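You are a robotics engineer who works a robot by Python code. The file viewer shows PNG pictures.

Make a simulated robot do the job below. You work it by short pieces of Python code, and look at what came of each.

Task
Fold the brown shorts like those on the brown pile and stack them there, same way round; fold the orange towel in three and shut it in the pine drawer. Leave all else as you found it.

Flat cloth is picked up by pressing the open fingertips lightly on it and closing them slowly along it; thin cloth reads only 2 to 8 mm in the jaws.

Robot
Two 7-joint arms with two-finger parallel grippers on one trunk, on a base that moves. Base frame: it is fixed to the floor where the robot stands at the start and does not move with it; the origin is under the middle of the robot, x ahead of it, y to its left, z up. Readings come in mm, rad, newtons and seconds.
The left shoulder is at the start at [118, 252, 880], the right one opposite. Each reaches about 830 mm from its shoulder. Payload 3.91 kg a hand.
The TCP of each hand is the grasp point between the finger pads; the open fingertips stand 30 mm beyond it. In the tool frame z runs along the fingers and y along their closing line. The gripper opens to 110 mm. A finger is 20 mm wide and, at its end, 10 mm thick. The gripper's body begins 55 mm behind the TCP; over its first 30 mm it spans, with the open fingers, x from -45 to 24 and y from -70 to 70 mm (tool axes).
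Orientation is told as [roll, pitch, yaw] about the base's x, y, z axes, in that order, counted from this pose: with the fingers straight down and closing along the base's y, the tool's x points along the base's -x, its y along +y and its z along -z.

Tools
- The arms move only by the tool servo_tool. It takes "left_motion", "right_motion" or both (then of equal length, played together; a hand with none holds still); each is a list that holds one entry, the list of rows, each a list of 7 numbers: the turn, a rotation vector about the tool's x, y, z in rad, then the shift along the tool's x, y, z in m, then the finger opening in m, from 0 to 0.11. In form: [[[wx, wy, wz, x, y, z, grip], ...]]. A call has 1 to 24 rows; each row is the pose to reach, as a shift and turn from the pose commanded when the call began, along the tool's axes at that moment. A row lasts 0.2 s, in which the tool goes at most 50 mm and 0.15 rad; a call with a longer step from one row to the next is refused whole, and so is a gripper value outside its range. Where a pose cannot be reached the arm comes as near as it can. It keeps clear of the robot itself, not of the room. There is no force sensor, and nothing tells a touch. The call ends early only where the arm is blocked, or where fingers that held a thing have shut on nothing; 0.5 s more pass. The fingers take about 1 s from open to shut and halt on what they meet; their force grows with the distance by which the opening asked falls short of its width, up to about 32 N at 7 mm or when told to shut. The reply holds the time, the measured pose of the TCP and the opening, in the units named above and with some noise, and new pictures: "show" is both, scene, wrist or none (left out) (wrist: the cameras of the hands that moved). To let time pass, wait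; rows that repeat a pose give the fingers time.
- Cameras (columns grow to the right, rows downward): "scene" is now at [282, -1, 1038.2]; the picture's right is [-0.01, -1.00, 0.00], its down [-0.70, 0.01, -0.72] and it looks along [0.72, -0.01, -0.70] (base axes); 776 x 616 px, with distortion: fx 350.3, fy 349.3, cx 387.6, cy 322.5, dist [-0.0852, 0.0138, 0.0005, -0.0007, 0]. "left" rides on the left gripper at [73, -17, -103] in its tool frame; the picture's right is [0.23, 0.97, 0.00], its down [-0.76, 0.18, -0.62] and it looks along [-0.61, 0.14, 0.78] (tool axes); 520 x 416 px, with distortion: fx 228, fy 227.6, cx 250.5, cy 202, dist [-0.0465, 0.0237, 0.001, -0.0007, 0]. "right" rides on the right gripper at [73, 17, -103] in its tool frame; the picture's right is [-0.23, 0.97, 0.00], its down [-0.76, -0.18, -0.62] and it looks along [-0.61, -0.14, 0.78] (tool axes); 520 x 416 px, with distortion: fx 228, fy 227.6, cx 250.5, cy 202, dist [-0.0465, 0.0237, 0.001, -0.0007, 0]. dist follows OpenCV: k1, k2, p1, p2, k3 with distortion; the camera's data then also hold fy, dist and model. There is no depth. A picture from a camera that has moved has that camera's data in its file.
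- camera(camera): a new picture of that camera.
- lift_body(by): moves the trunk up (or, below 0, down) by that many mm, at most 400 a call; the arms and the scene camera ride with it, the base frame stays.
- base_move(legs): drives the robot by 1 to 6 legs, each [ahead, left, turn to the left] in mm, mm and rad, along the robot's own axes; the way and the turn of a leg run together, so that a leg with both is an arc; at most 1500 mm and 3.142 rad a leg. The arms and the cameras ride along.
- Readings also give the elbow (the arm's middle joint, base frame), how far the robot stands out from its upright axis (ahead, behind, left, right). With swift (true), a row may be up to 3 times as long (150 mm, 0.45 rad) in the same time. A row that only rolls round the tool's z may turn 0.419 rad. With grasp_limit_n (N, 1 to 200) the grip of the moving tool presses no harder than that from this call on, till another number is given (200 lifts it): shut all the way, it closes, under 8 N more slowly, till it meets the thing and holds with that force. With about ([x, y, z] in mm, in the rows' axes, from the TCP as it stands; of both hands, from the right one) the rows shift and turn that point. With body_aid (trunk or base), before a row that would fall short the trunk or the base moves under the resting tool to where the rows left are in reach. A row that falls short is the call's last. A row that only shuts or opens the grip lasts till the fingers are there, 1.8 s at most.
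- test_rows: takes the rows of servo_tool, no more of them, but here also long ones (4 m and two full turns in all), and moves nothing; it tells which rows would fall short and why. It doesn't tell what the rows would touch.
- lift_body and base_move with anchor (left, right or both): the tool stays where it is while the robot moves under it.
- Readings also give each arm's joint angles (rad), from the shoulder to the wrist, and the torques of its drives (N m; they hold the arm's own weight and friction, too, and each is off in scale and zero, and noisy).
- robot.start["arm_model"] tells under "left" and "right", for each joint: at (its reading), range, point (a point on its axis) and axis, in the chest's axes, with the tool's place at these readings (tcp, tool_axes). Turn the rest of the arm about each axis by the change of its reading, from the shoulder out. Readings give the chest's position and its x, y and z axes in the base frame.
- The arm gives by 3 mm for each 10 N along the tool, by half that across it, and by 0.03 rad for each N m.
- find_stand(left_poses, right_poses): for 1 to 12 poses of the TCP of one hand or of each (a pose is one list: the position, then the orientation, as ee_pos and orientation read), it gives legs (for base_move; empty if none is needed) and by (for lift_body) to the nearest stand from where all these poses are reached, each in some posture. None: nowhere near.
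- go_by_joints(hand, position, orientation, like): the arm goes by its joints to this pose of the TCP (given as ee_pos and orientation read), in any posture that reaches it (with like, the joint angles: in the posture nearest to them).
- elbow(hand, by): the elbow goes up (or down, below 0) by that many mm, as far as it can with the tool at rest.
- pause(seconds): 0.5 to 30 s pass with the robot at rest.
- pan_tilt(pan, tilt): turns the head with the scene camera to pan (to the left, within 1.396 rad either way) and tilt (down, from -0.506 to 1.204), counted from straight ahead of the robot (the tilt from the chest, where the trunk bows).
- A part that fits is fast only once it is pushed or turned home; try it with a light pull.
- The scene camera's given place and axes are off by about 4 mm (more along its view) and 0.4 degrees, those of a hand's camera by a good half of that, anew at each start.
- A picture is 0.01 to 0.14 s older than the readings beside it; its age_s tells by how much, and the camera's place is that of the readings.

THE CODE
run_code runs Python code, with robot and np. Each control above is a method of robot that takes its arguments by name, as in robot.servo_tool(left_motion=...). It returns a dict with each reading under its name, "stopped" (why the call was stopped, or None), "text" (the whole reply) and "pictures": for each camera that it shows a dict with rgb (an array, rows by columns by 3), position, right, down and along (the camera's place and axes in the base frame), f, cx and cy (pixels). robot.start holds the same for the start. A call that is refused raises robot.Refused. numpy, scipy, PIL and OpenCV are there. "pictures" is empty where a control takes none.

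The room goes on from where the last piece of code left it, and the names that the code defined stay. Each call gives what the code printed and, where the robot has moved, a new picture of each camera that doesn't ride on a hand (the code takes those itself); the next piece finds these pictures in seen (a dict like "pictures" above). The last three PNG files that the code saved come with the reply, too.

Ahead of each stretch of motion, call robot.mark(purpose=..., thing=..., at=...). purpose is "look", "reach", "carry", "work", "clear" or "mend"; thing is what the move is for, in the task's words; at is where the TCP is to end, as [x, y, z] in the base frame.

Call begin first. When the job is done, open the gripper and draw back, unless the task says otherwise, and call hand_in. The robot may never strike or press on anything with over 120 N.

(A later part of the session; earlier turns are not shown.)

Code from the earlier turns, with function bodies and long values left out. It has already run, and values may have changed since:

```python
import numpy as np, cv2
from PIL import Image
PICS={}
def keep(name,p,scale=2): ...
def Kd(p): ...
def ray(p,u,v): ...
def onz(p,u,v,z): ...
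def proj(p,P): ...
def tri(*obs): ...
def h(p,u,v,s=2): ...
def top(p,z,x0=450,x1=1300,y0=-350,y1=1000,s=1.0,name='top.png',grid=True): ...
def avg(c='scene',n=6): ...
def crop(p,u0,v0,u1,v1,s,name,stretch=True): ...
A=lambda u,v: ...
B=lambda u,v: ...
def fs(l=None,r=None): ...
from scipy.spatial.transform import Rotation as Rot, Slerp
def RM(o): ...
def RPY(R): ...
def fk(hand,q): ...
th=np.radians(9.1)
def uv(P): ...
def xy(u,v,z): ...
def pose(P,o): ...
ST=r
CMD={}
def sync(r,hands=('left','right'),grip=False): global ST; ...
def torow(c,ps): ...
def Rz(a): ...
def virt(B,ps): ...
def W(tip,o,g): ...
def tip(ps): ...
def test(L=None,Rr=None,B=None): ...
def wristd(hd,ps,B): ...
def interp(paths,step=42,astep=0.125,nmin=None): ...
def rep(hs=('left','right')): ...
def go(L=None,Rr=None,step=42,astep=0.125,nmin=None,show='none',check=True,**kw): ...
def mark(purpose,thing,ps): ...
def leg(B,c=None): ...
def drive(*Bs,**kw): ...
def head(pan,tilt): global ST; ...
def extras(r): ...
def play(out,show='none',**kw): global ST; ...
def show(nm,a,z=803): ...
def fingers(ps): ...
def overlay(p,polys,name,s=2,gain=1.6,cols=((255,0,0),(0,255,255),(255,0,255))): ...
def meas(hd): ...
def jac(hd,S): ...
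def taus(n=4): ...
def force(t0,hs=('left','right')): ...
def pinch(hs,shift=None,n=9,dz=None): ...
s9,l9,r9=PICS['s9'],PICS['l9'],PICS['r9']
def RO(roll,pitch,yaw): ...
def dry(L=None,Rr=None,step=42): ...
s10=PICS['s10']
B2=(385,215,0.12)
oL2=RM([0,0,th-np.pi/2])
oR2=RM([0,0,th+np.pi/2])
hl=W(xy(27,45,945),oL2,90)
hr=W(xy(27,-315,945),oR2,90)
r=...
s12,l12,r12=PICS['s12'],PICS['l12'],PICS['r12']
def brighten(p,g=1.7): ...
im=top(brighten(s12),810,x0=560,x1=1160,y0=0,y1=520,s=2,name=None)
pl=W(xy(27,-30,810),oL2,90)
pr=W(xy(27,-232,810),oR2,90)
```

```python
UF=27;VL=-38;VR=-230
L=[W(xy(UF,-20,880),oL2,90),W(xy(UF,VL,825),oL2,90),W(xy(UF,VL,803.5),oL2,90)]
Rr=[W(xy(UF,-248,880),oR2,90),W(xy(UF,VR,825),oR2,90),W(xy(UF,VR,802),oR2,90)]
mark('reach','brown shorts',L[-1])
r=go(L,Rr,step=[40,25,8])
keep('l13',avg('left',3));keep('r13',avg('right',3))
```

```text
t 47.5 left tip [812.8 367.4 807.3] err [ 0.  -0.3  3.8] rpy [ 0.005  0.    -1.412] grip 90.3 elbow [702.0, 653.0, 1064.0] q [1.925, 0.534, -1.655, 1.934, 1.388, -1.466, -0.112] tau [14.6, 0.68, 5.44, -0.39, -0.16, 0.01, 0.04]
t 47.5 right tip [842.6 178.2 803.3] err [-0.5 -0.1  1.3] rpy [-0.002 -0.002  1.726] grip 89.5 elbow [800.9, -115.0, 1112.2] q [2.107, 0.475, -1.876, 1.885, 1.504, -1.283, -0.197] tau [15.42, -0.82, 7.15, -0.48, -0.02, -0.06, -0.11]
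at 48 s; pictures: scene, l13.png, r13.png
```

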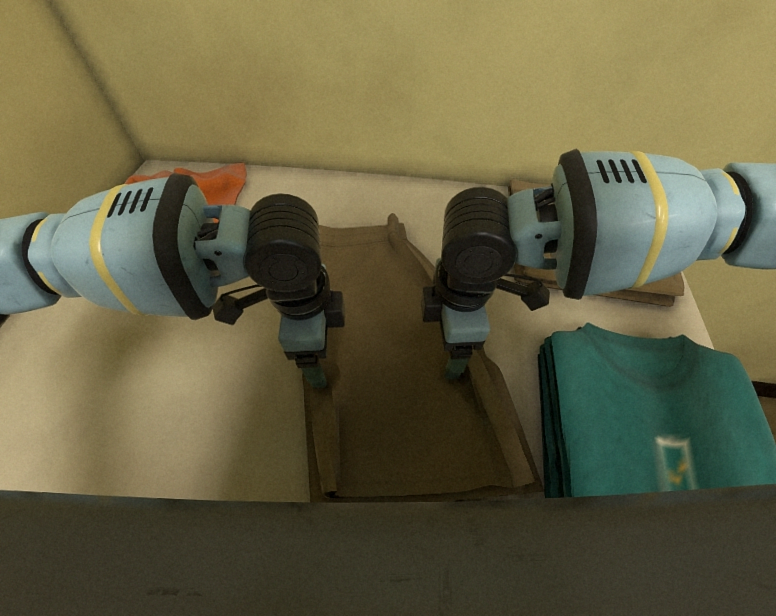

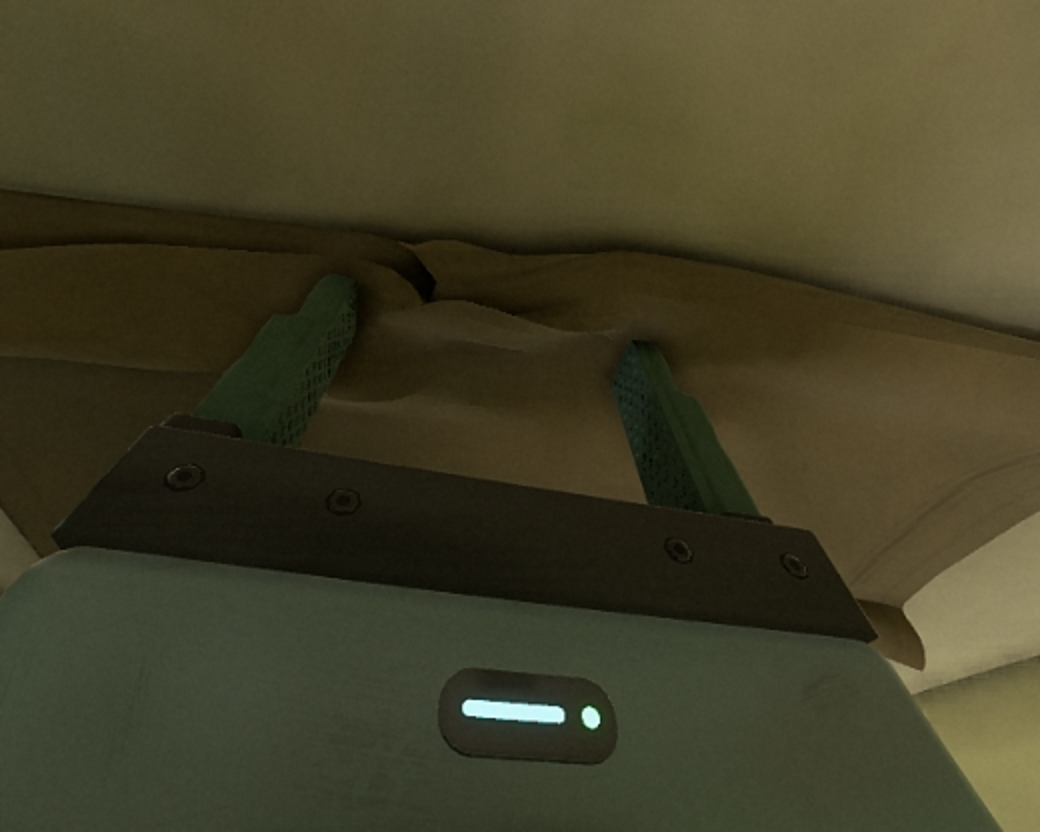

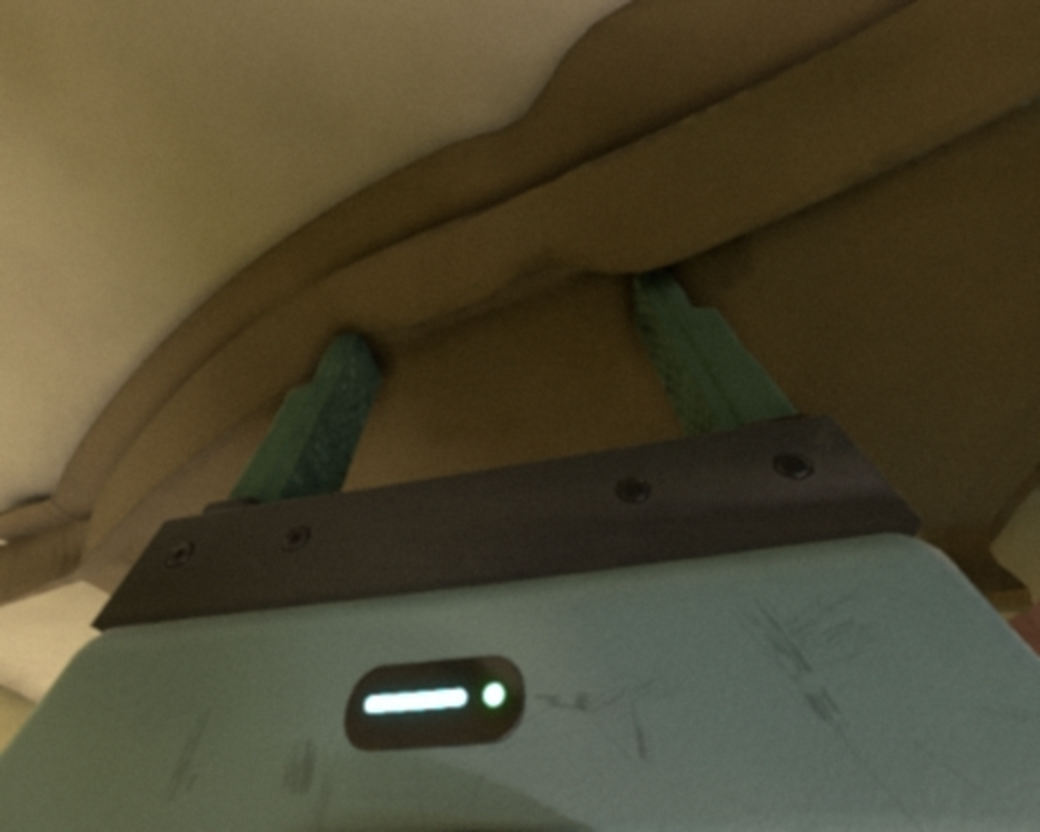

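```python
mark('reach','brown shorts',CMD['left'])
r=pinch(['left','right'],n=16,dz={'left':0.5,'right':-2.0})
keep('s14',avg('scene',2));keep('l14',avg('left',3));keep('r14',avg('right',3))
```

```text
STOPPED stopped in row 13 (right hand): the held thing left the tool; the commanded pose is now the measured one ['stopped in row 13 (right hand): the held thing left the tool; the commanded pose is now the measured one']
t 58.0 left tip [813.8 366.8 808.5] err [0. 0. 0.] rpy [ 0.007 -0.005 -1.414] grip 16.3 elbow [702.0, 653.9, 1063.1] q [1.925, 0.536, -1.649, 1.936, 1.388, -1.466, -0.113] tau [15.36, -0.66, 6.9, -0.17, -0.13, -0.22, 0.0]
t 58.0 right tip [843.7 179.2 805.5] err [0. 0. 0.] rpy [-0.007  0.     1.731] grip 15.5 elbow [801.0, -113.9, 1112.0] q [2.108, 0.473, -1.871, 1.888, 1.499, -1.288, -0.197] tau [15.16, -0.33, 7.01, -0.86, -0.12, -0.13, -0.13]
at 58 s; pictures: scene, s14.png, l14.png, r14.png
```

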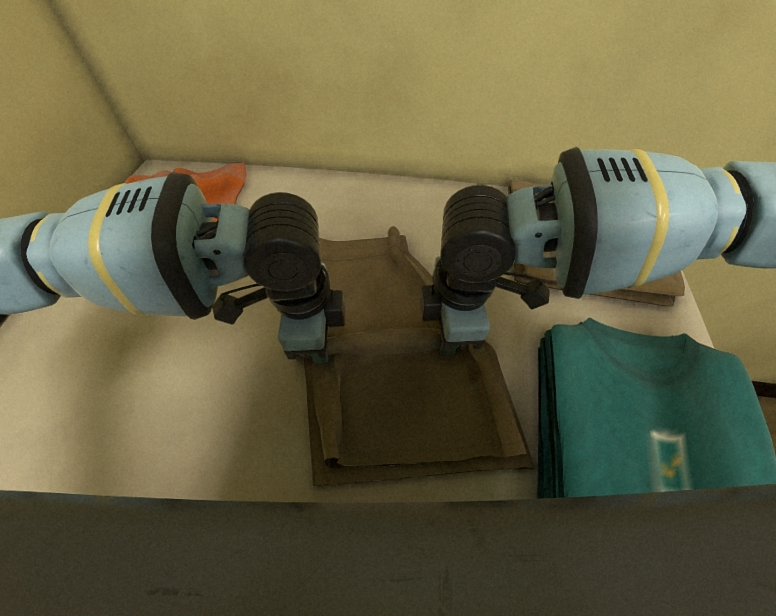

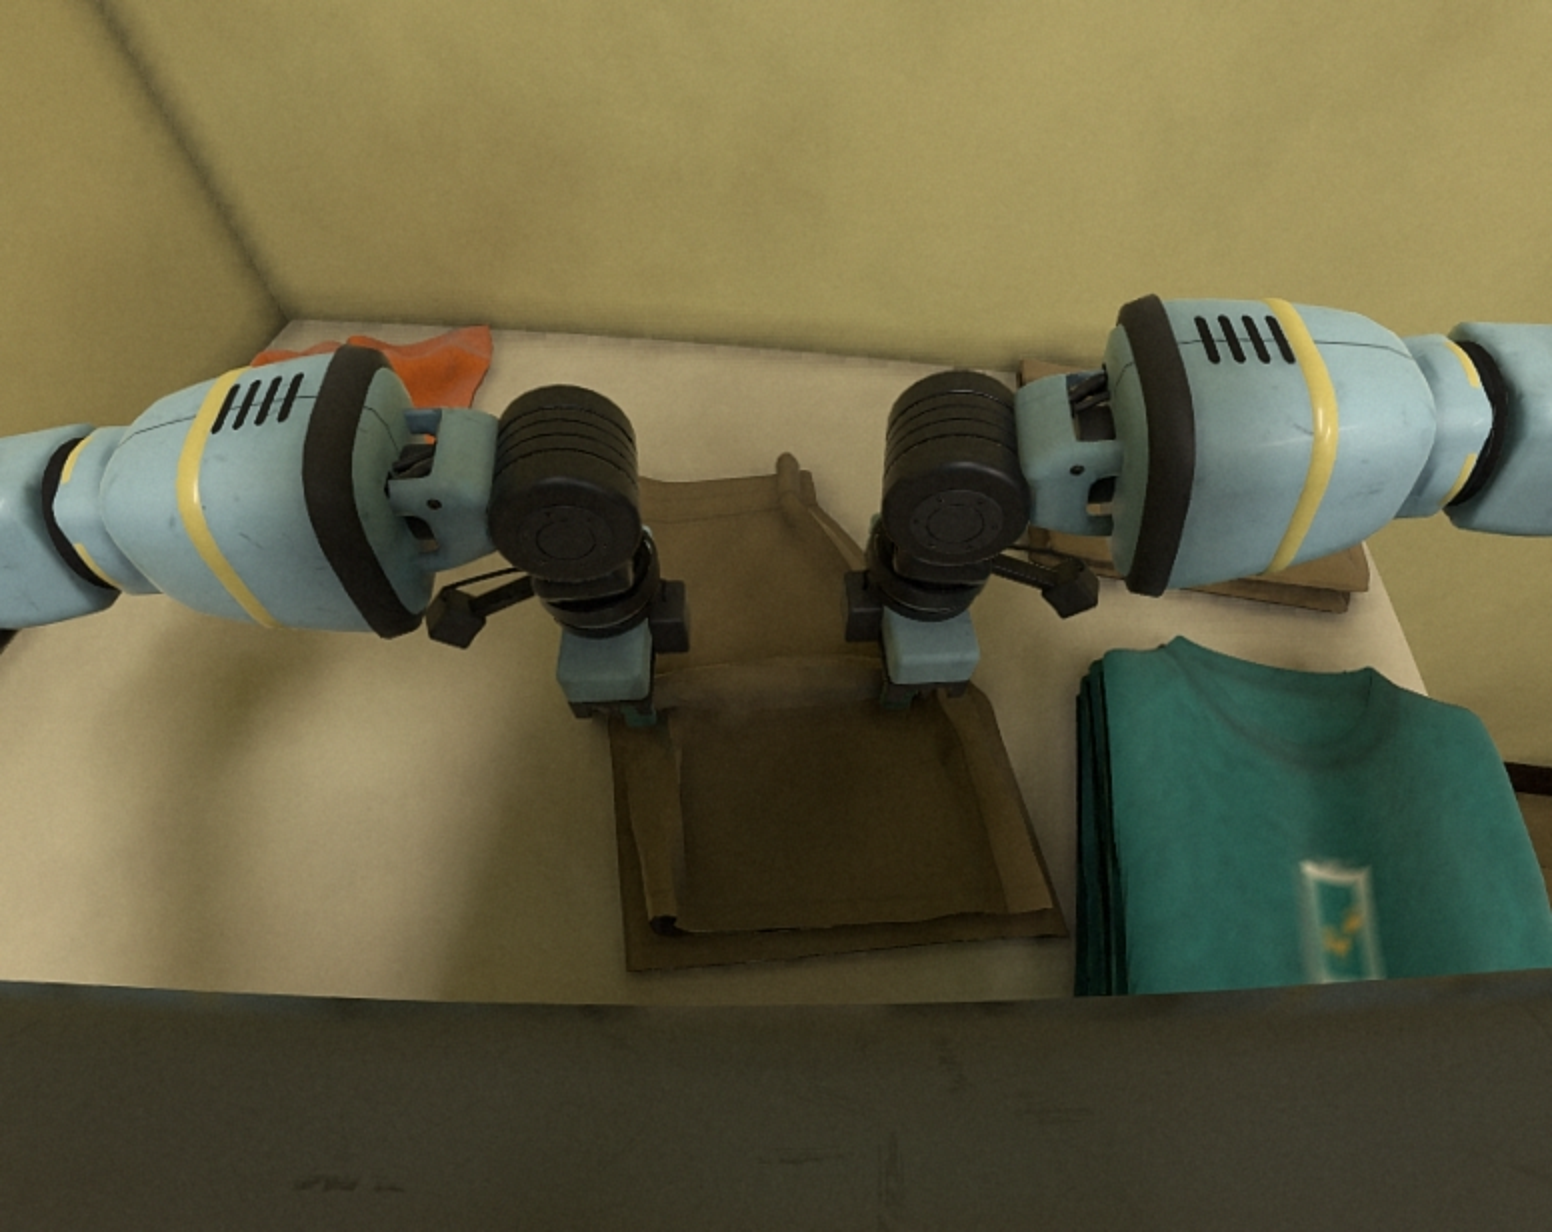

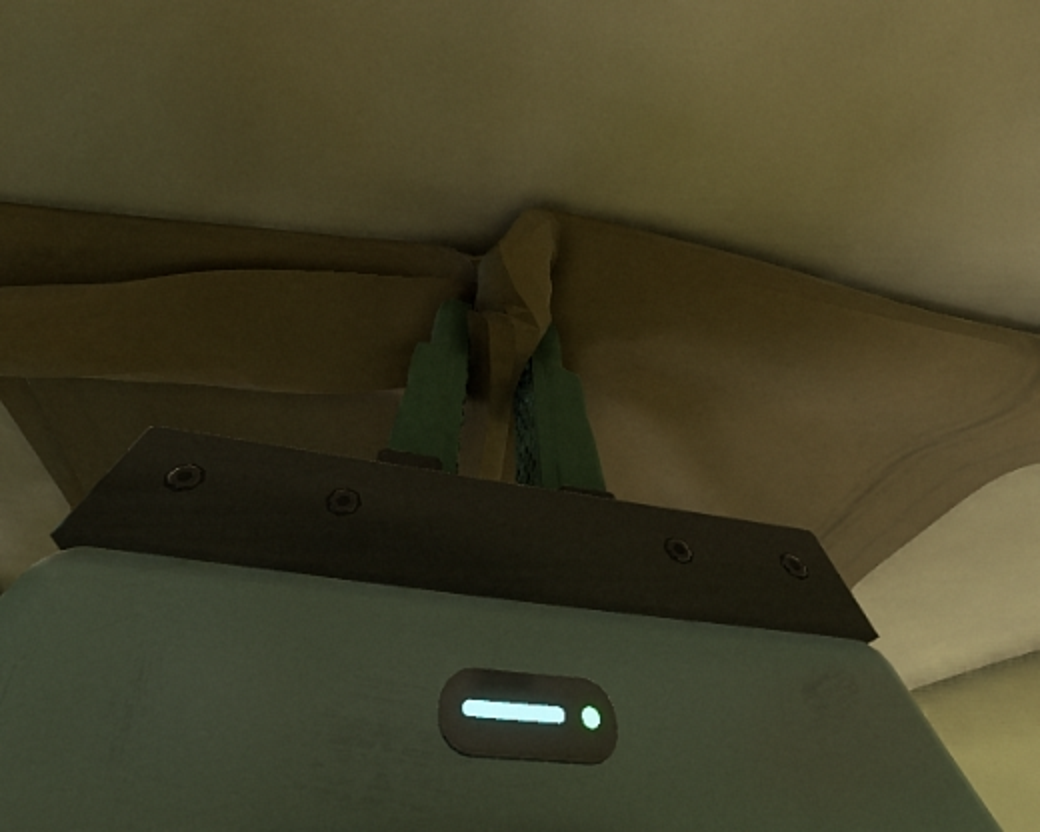

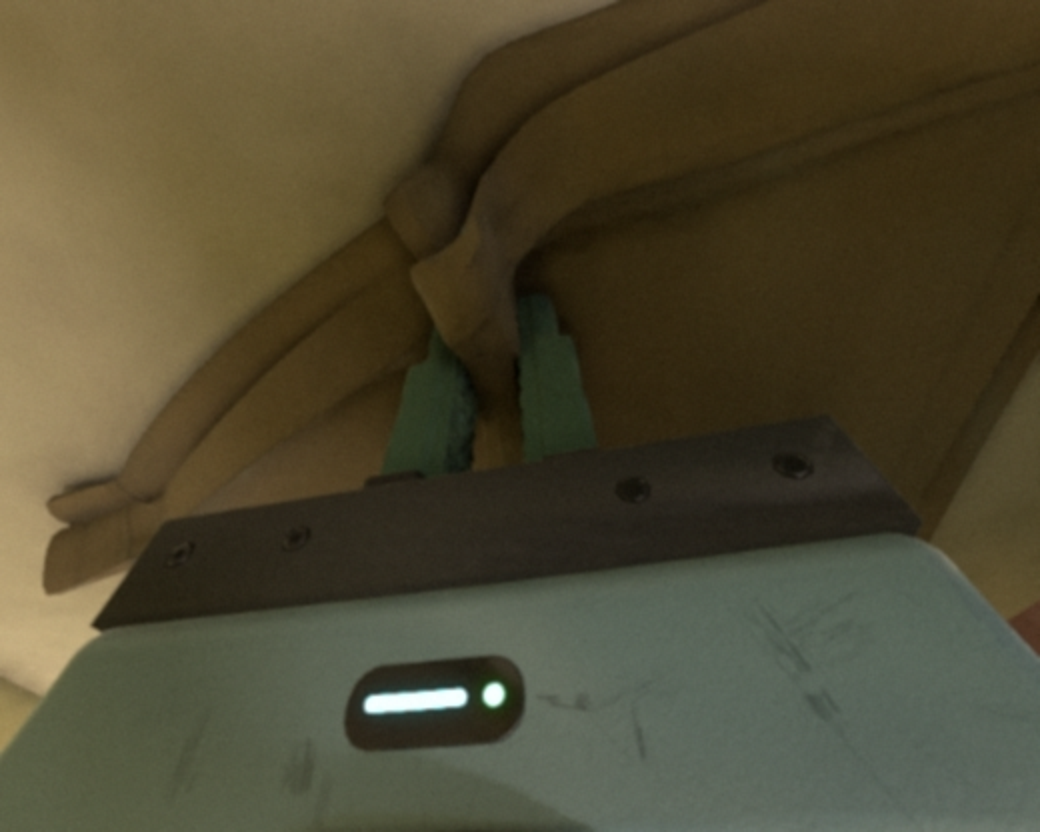

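```python
print(ST['text'])
s14=PICS['s14'];s15=avg('scene',4);PICS['s15']=s15
a=top(brighten(s12),852,x0=600,x1=950,y0=-260,y1=120,s=1.9,name=None);b=top(brighten(s15),852,x0=600,x1=950,y0=-260,y1=120,s=1.9,name=None)
Image.fromarray(np.hstack([a,b])).save('a.png')
d=np.abs(s15['rgb'].astype(int)-s12['rgb']).sum(2);Image.fromarray((d*3).clip(0,255).astype('u1')).resize((1552,1232)).save('b.png')
```

```text
time_s: 58.0
left_ee_pos: [813.6, 366.9, 838.5]
left_orientation: [0.007, -0.005, -1.414]
left_grip_width: 16.3
left_joint angles: [1.925, 0.536, -1.649, 1.936, 1.388, -1.466, -0.113]
left_joint torques: [15.36, -0.66, 6.9, -0.17, -0.13, -0.22, 0.0]
left_elbow: [702.0, 653.9, 1063.1]
right_ee_pos: [843.5, 179.2, 835.5]
right_orientation: [-0.007, 0.0, 1.731]
right_grip_width: 15.5
right_joint angles: [2.108, 0.473, -1.871, 1.888, 1.499, -1.288, -0.197]
right_joint torques: [15.16, -0.33, 7.01, -0.86, -0.12, -0.13, -0.13]
right_elbow: [801.0, -113.9, 1112.0]
left joints allow a turn about the tool's z of: [2.793, -3.142]
right joints allow a turn about the tool's z of: [3.142, -2.793]
trunk travel left (down, up): [-376.0, 139.0]
robot x, y, heading: [385.1, 220.7, 0.112]
stands out: [510.0, 300.0, 460.0, 440.0]
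chest position: [433.4, 224.6, 1121.0]
chest axes: [[0.8698, 0.0982, -0.4835], [-0.1123, 0.9937, 0.0], [0.4805, 0.0543, 0.8753]]
head pan, tilt: [-0.002, 1.0]
stopped in row 13 (right hand): the held thing left the tool; the commanded pose is now the measured one
at 58 s; pictures: a.png, b.png
```

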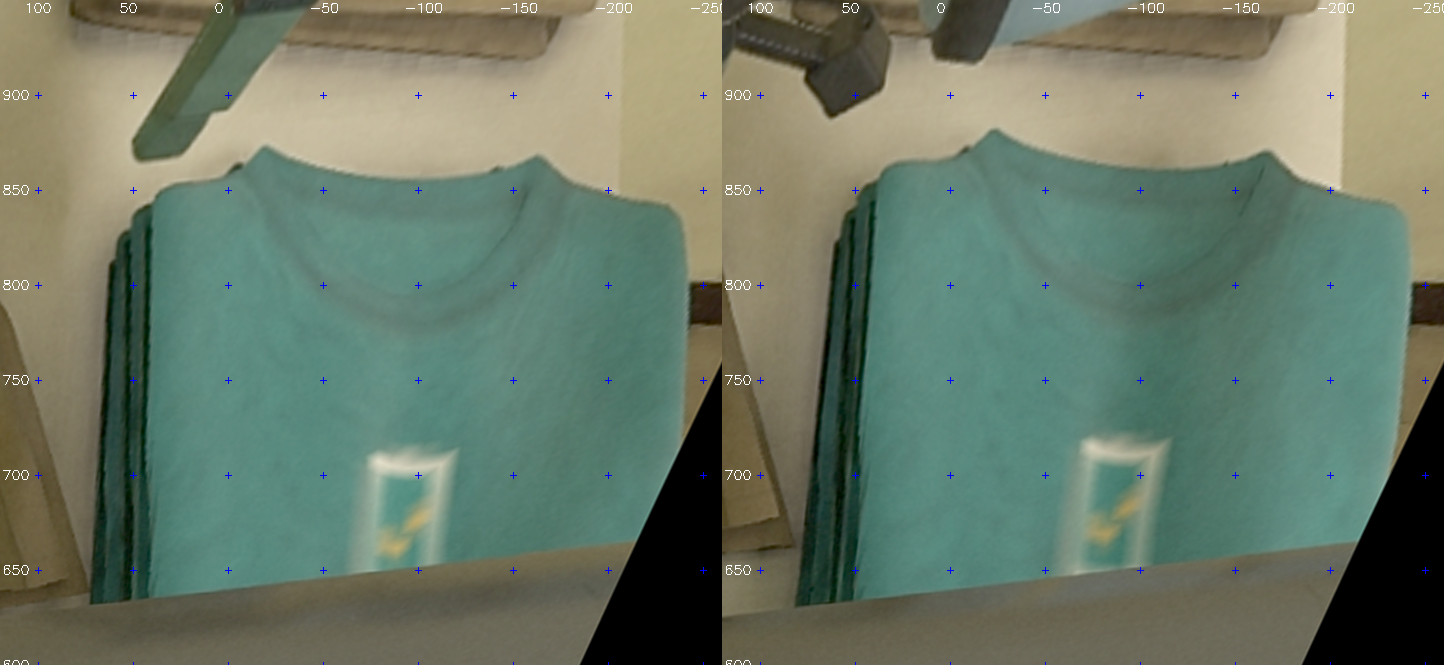

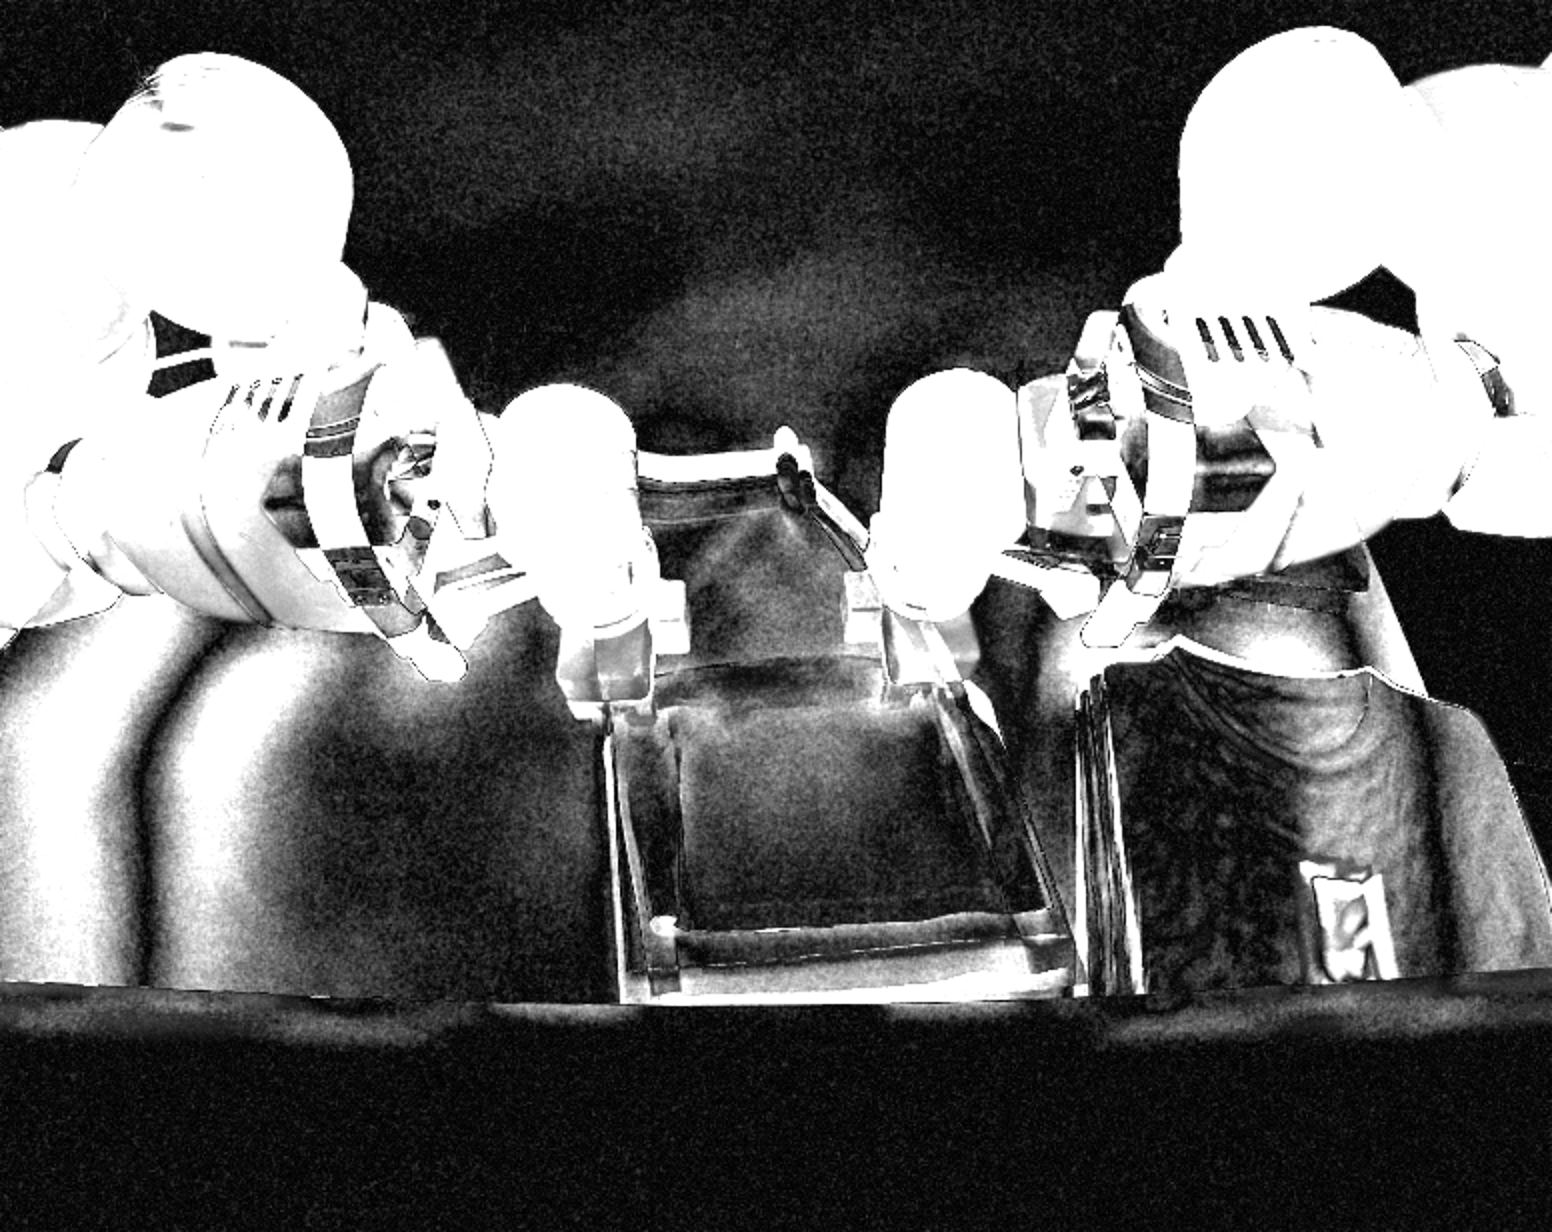

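```python
out={hd:[(CMD[hd][0]+[0,0,-1.],CMD[hd][1],0)]*2 for hd in('left','right')}
r=play(out)
keep('l14',avg('left',3));keep('r14',avg('right',3))
```

```text
t 59.5 left tip [814.1 365.9 808.3] err [ 0.3 -0.8  0.8] rpy [ 0.007 -0.007 -1.412] grip 8.5 elbow [701.9, 653.1, 1062.9] q [1.923, 0.536, -1.648, 1.932, 1.388, -1.466, -0.112] tau [14.48, 0.17, 6.5, -0.65, -0.04, -0.58, -0.01]
t 59.5 right tip [843.9 179.6 806. ] err [0.1 0.3 1.5] rpy [-0.012 -0.002  1.731] grip 10.7 elbow [800.9, -114.9, 1111.9] q [2.107, 0.473, -1.869, 1.89, 1.494, -1.286, -0.194] tau [13.73, -0.65, 5.69, -0.45, -0.08, 0.02, -0.07]
at 60 s; pictures: scene, l14.png, r14.png
```

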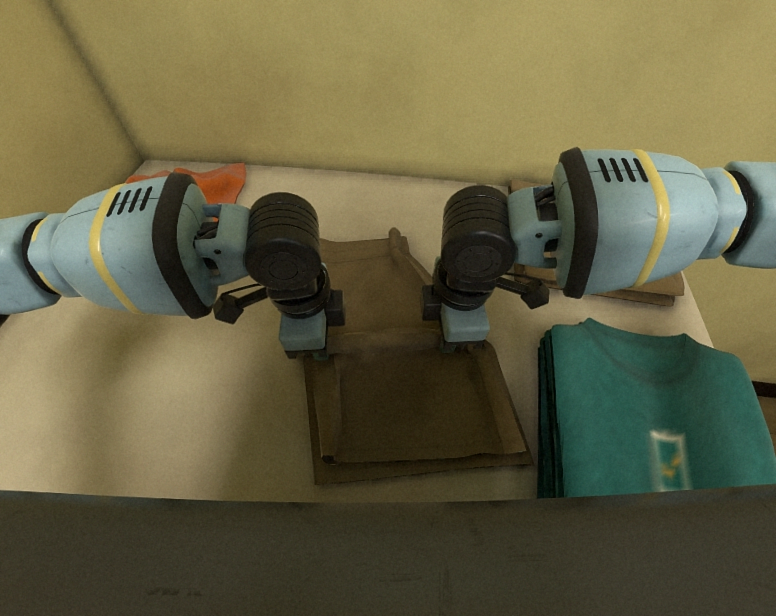

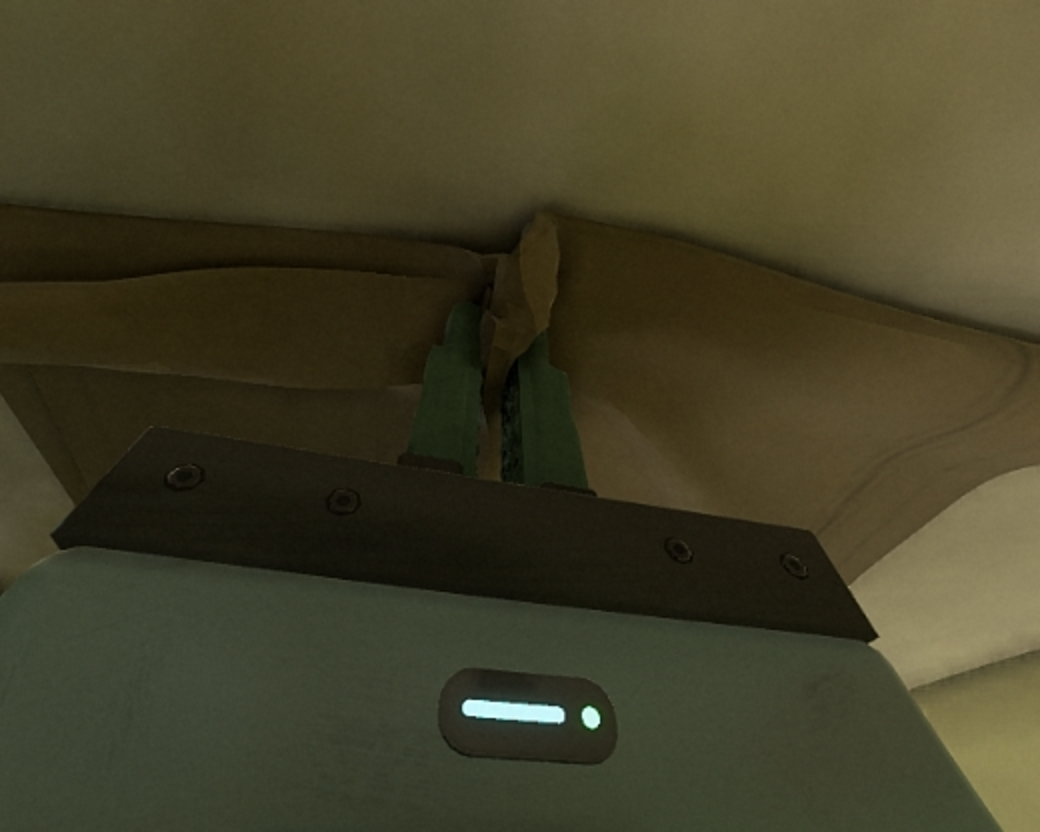

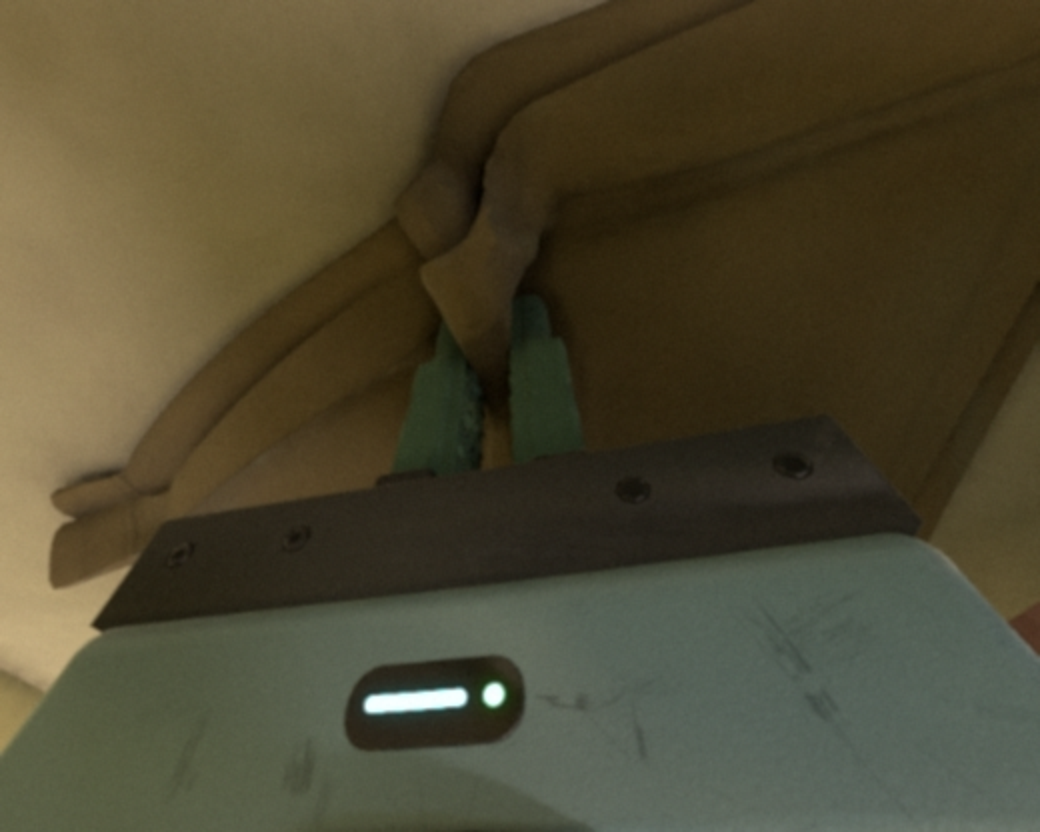

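```python
def up(hd,d,R=None,g=None):
    p,Rc,gc=CMD[hd];return W(tip(CMD[hd])+np.array(d,float),Rc if R is None else R,gc if g is None else g)
L=[up('left',[0,2,20]),up('left',[0,10,100])];Rr=[up('right',[0,2,20]),up('right',[0,8,102])]
mark('carry','brown shorts',L[-1])
r=go(L,Rr,step=[12,24])
keep('s16',avg('scene',2));keep('l16',avg('left',3));keep('r16',avg('right',3))
```

```text
t 61.2 left tip [814.1 375.9 906.1] err [ 0.3 -0.9 -1.4] rpy [ 0.005 -0.005 -1.412] grip 8.1 elbow [698.9, 664.0, 1113.9] q [2.075, 0.571, -1.529, 1.976, 1.585, -1.604, -0.12] tau [17.45, 1.83, 7.9, -1.01, 0.02, -1.17, 0.04]
t 61.2 right tip [843.  187.4 905.2] err [-0.7  0.  -1.3] rpy [-0.008 -0.005  1.733] grip 10.0 elbow [796.2, -116.8, 1163.0] q [2.258, 0.482, -1.745, 1.913, 1.688, -1.428, -0.211] tau [16.94, 0.9, 7.88, -2.29, -0.24, -0.83, -0.12]
at 61 s; pictures: scene, s16.png, l16.png, r16.png
```

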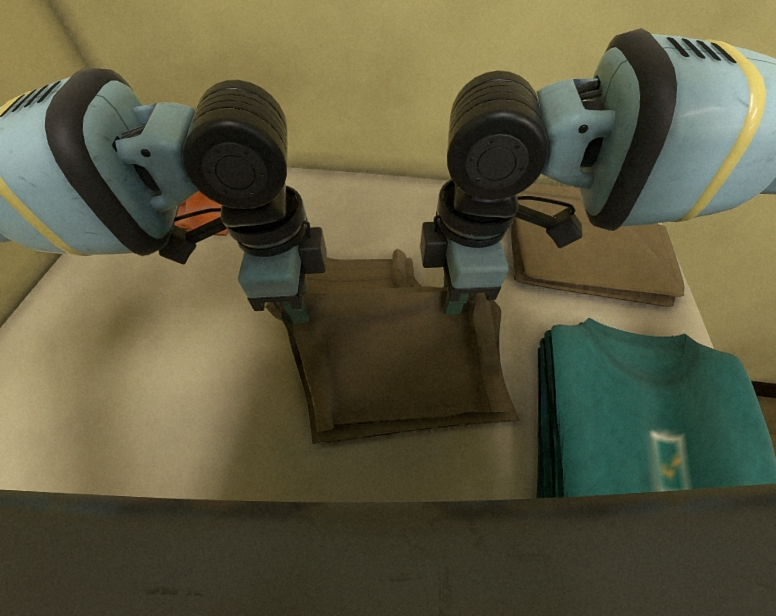

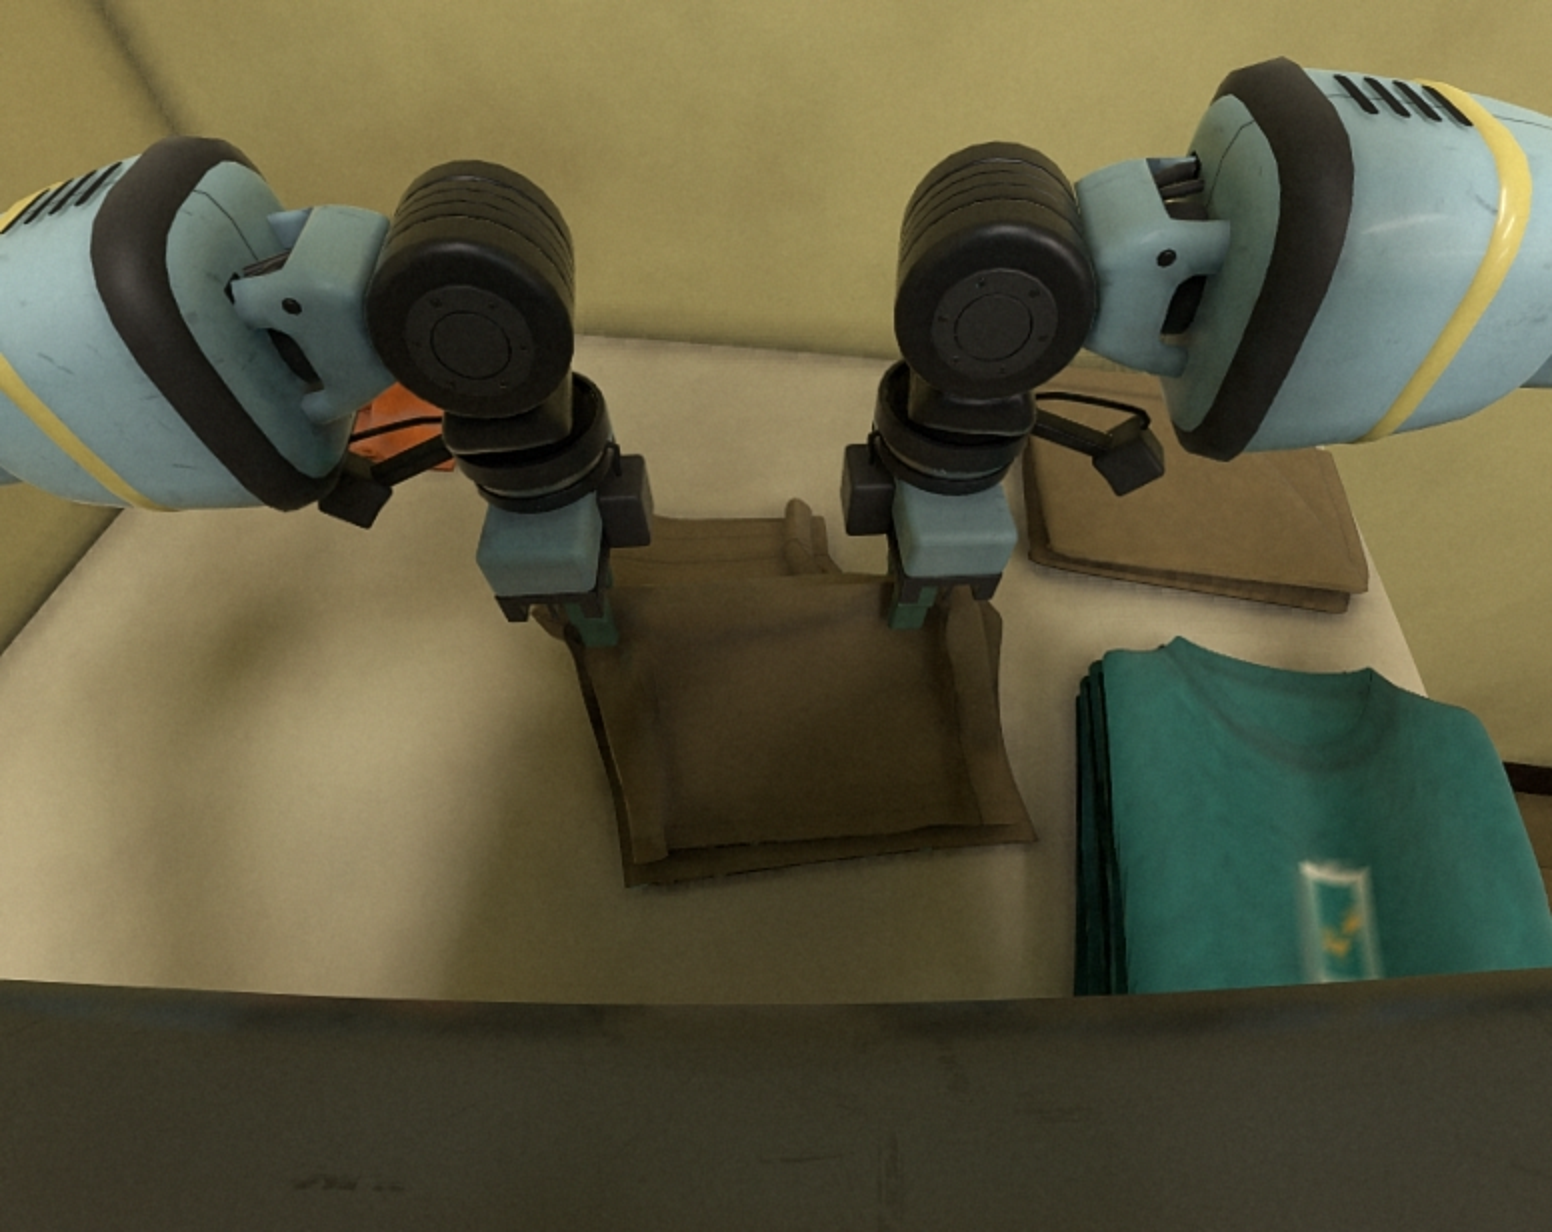

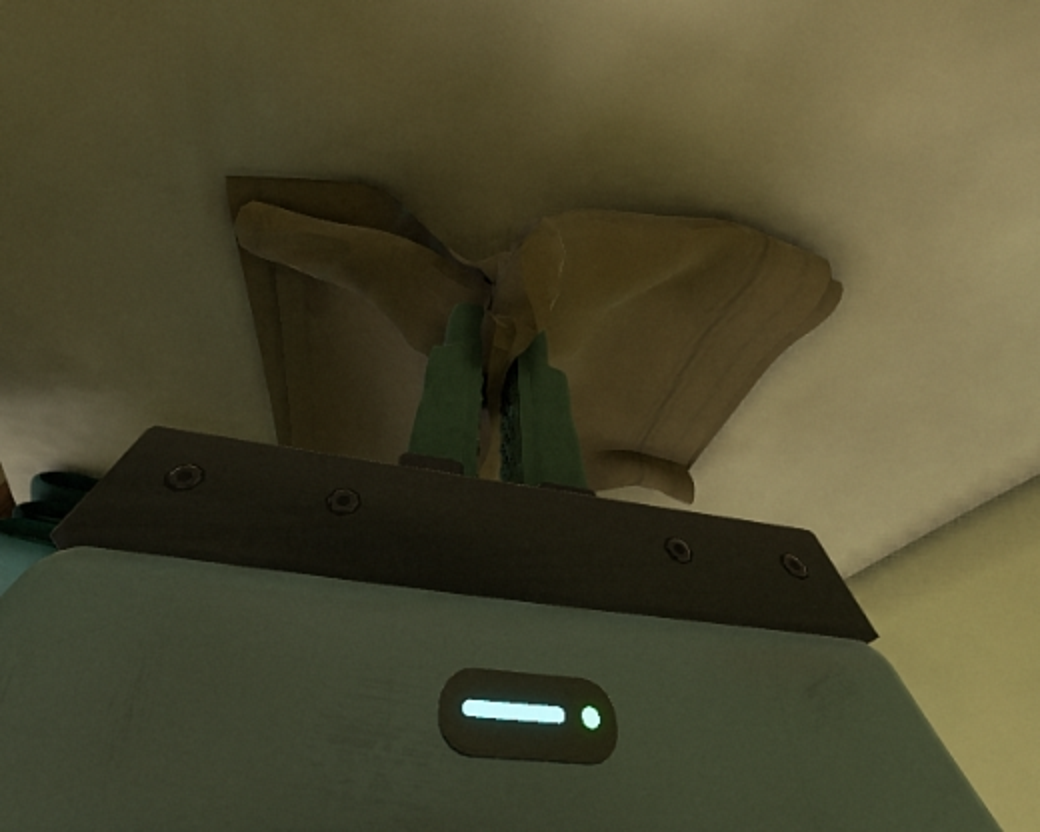

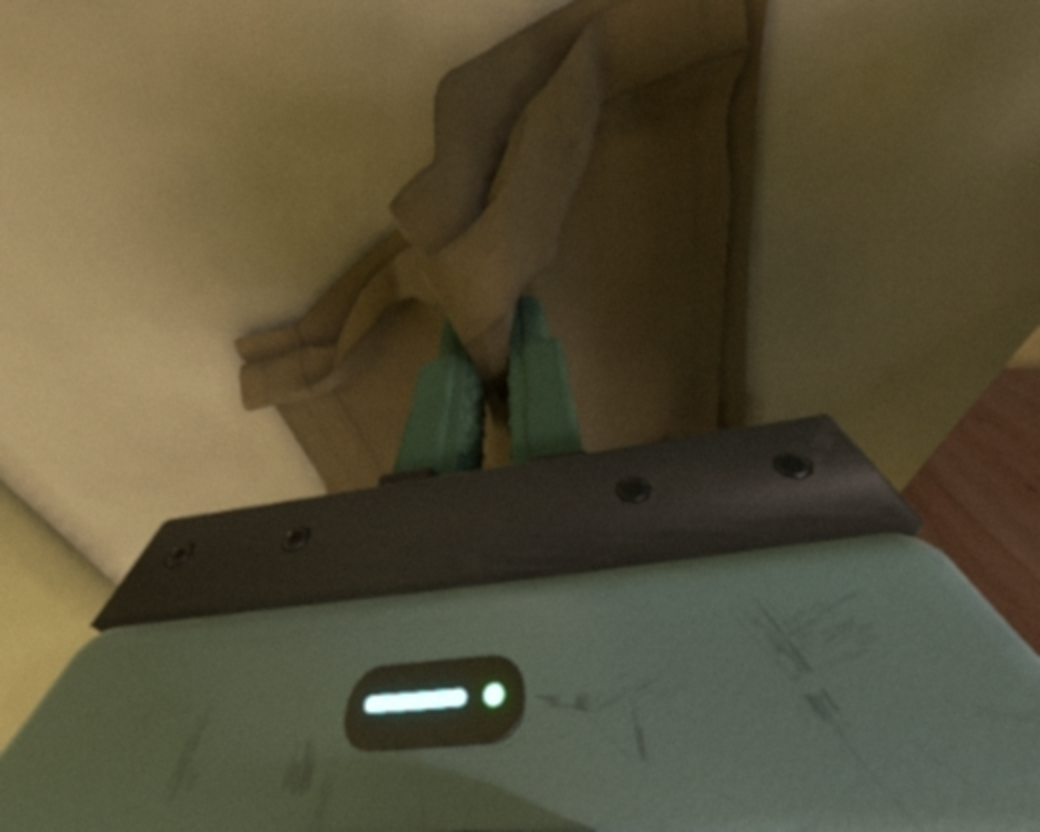

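```python
def TO(side,tilt,yaw):
    "fingers closing along the yawed x axis, leaned forward by tilt; camera on the outer side"
    return Rz(yaw)@Rot.from_euler('y',-tilt).as_matrix()@RM([0,0,-side*np.pi/2])
def pair(c,z,tilt,yaw,half=94.5,g=0):
    v=np.array([-np.sin(yaw),np.cos(yaw),0]);c=np.array([c[0],c[1],z],float)
    return W(c+half*v,TO(1,tilt,yaw),g),W(c-half*v,TO(-1,tilt,yaw),g)
print(np.linalg.norm(tip(meas('left'))-tip(meas('right'))))
B3=(415,-76,-0.03);YP=-0.03
ps=[pair((1222,-80),1075,0.9,YP),pair((1185,-79),1000,0.85,YP),pair((1100,-77),920,0.75,YP),pair((1008,-74),850,0.6,YP)]
print(test([p[0] for p in ps],[p[1] for p in ps],B3),[wristd('left',p[0],B3) for p in ps])
hi=pair((975,-93),1125,0.75,YP);hi=[virt(B3,p) for p in hi]
mid=pair((850,283),1020,0.3,0.14)
print(tip(hi[0]),tip(hi[1]))
mark('carry','brown shorts',hi[0])
r=go([mid[0],hi[0]],[mid[1],hi[1]],step=[30,30],astep=0.1)
keep('s17',avg('scene',2));keep('l17',avg('left',3));keep('r17',avg('right',3))
```

```text
190.69980527646467
every row is in reach [593, 556, 489, 433]
[ 931.308  377.032 1125.   ] [ 952.431  189.216 1125.   ]
t 64.1 left tip [ 932.4  376.8 1122.5] err [ 1.1 -0.  -2.5] rpy [ 0.747 -0.002 -1.463] grip 7.8 elbow [690.0, 647.0, 1218.1] q [2.419, 0.52, -1.431, 1.922, 1.222, -1.623, -0.206] tau [17.11, -0.73, 7.63, -4.23, -1.06, 0.01, -0.08]
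t 64.1 right tip [ 952.7  188.8 1123.1] err [ 0.3 -0.4 -1.9] rpy [-0.75   0.002  1.684] grip 10.0 elbow [757.2, -131.9, 1262.8] q [2.601, 0.518, -1.644, 1.922, 1.323, -1.468, -0.148] tau [15.33, -0.49, 8.04, -4.25, -0.99, -0.04, -0.09]
at 66 s; pictures: scene, s17.png, l17.png, r17.png
```

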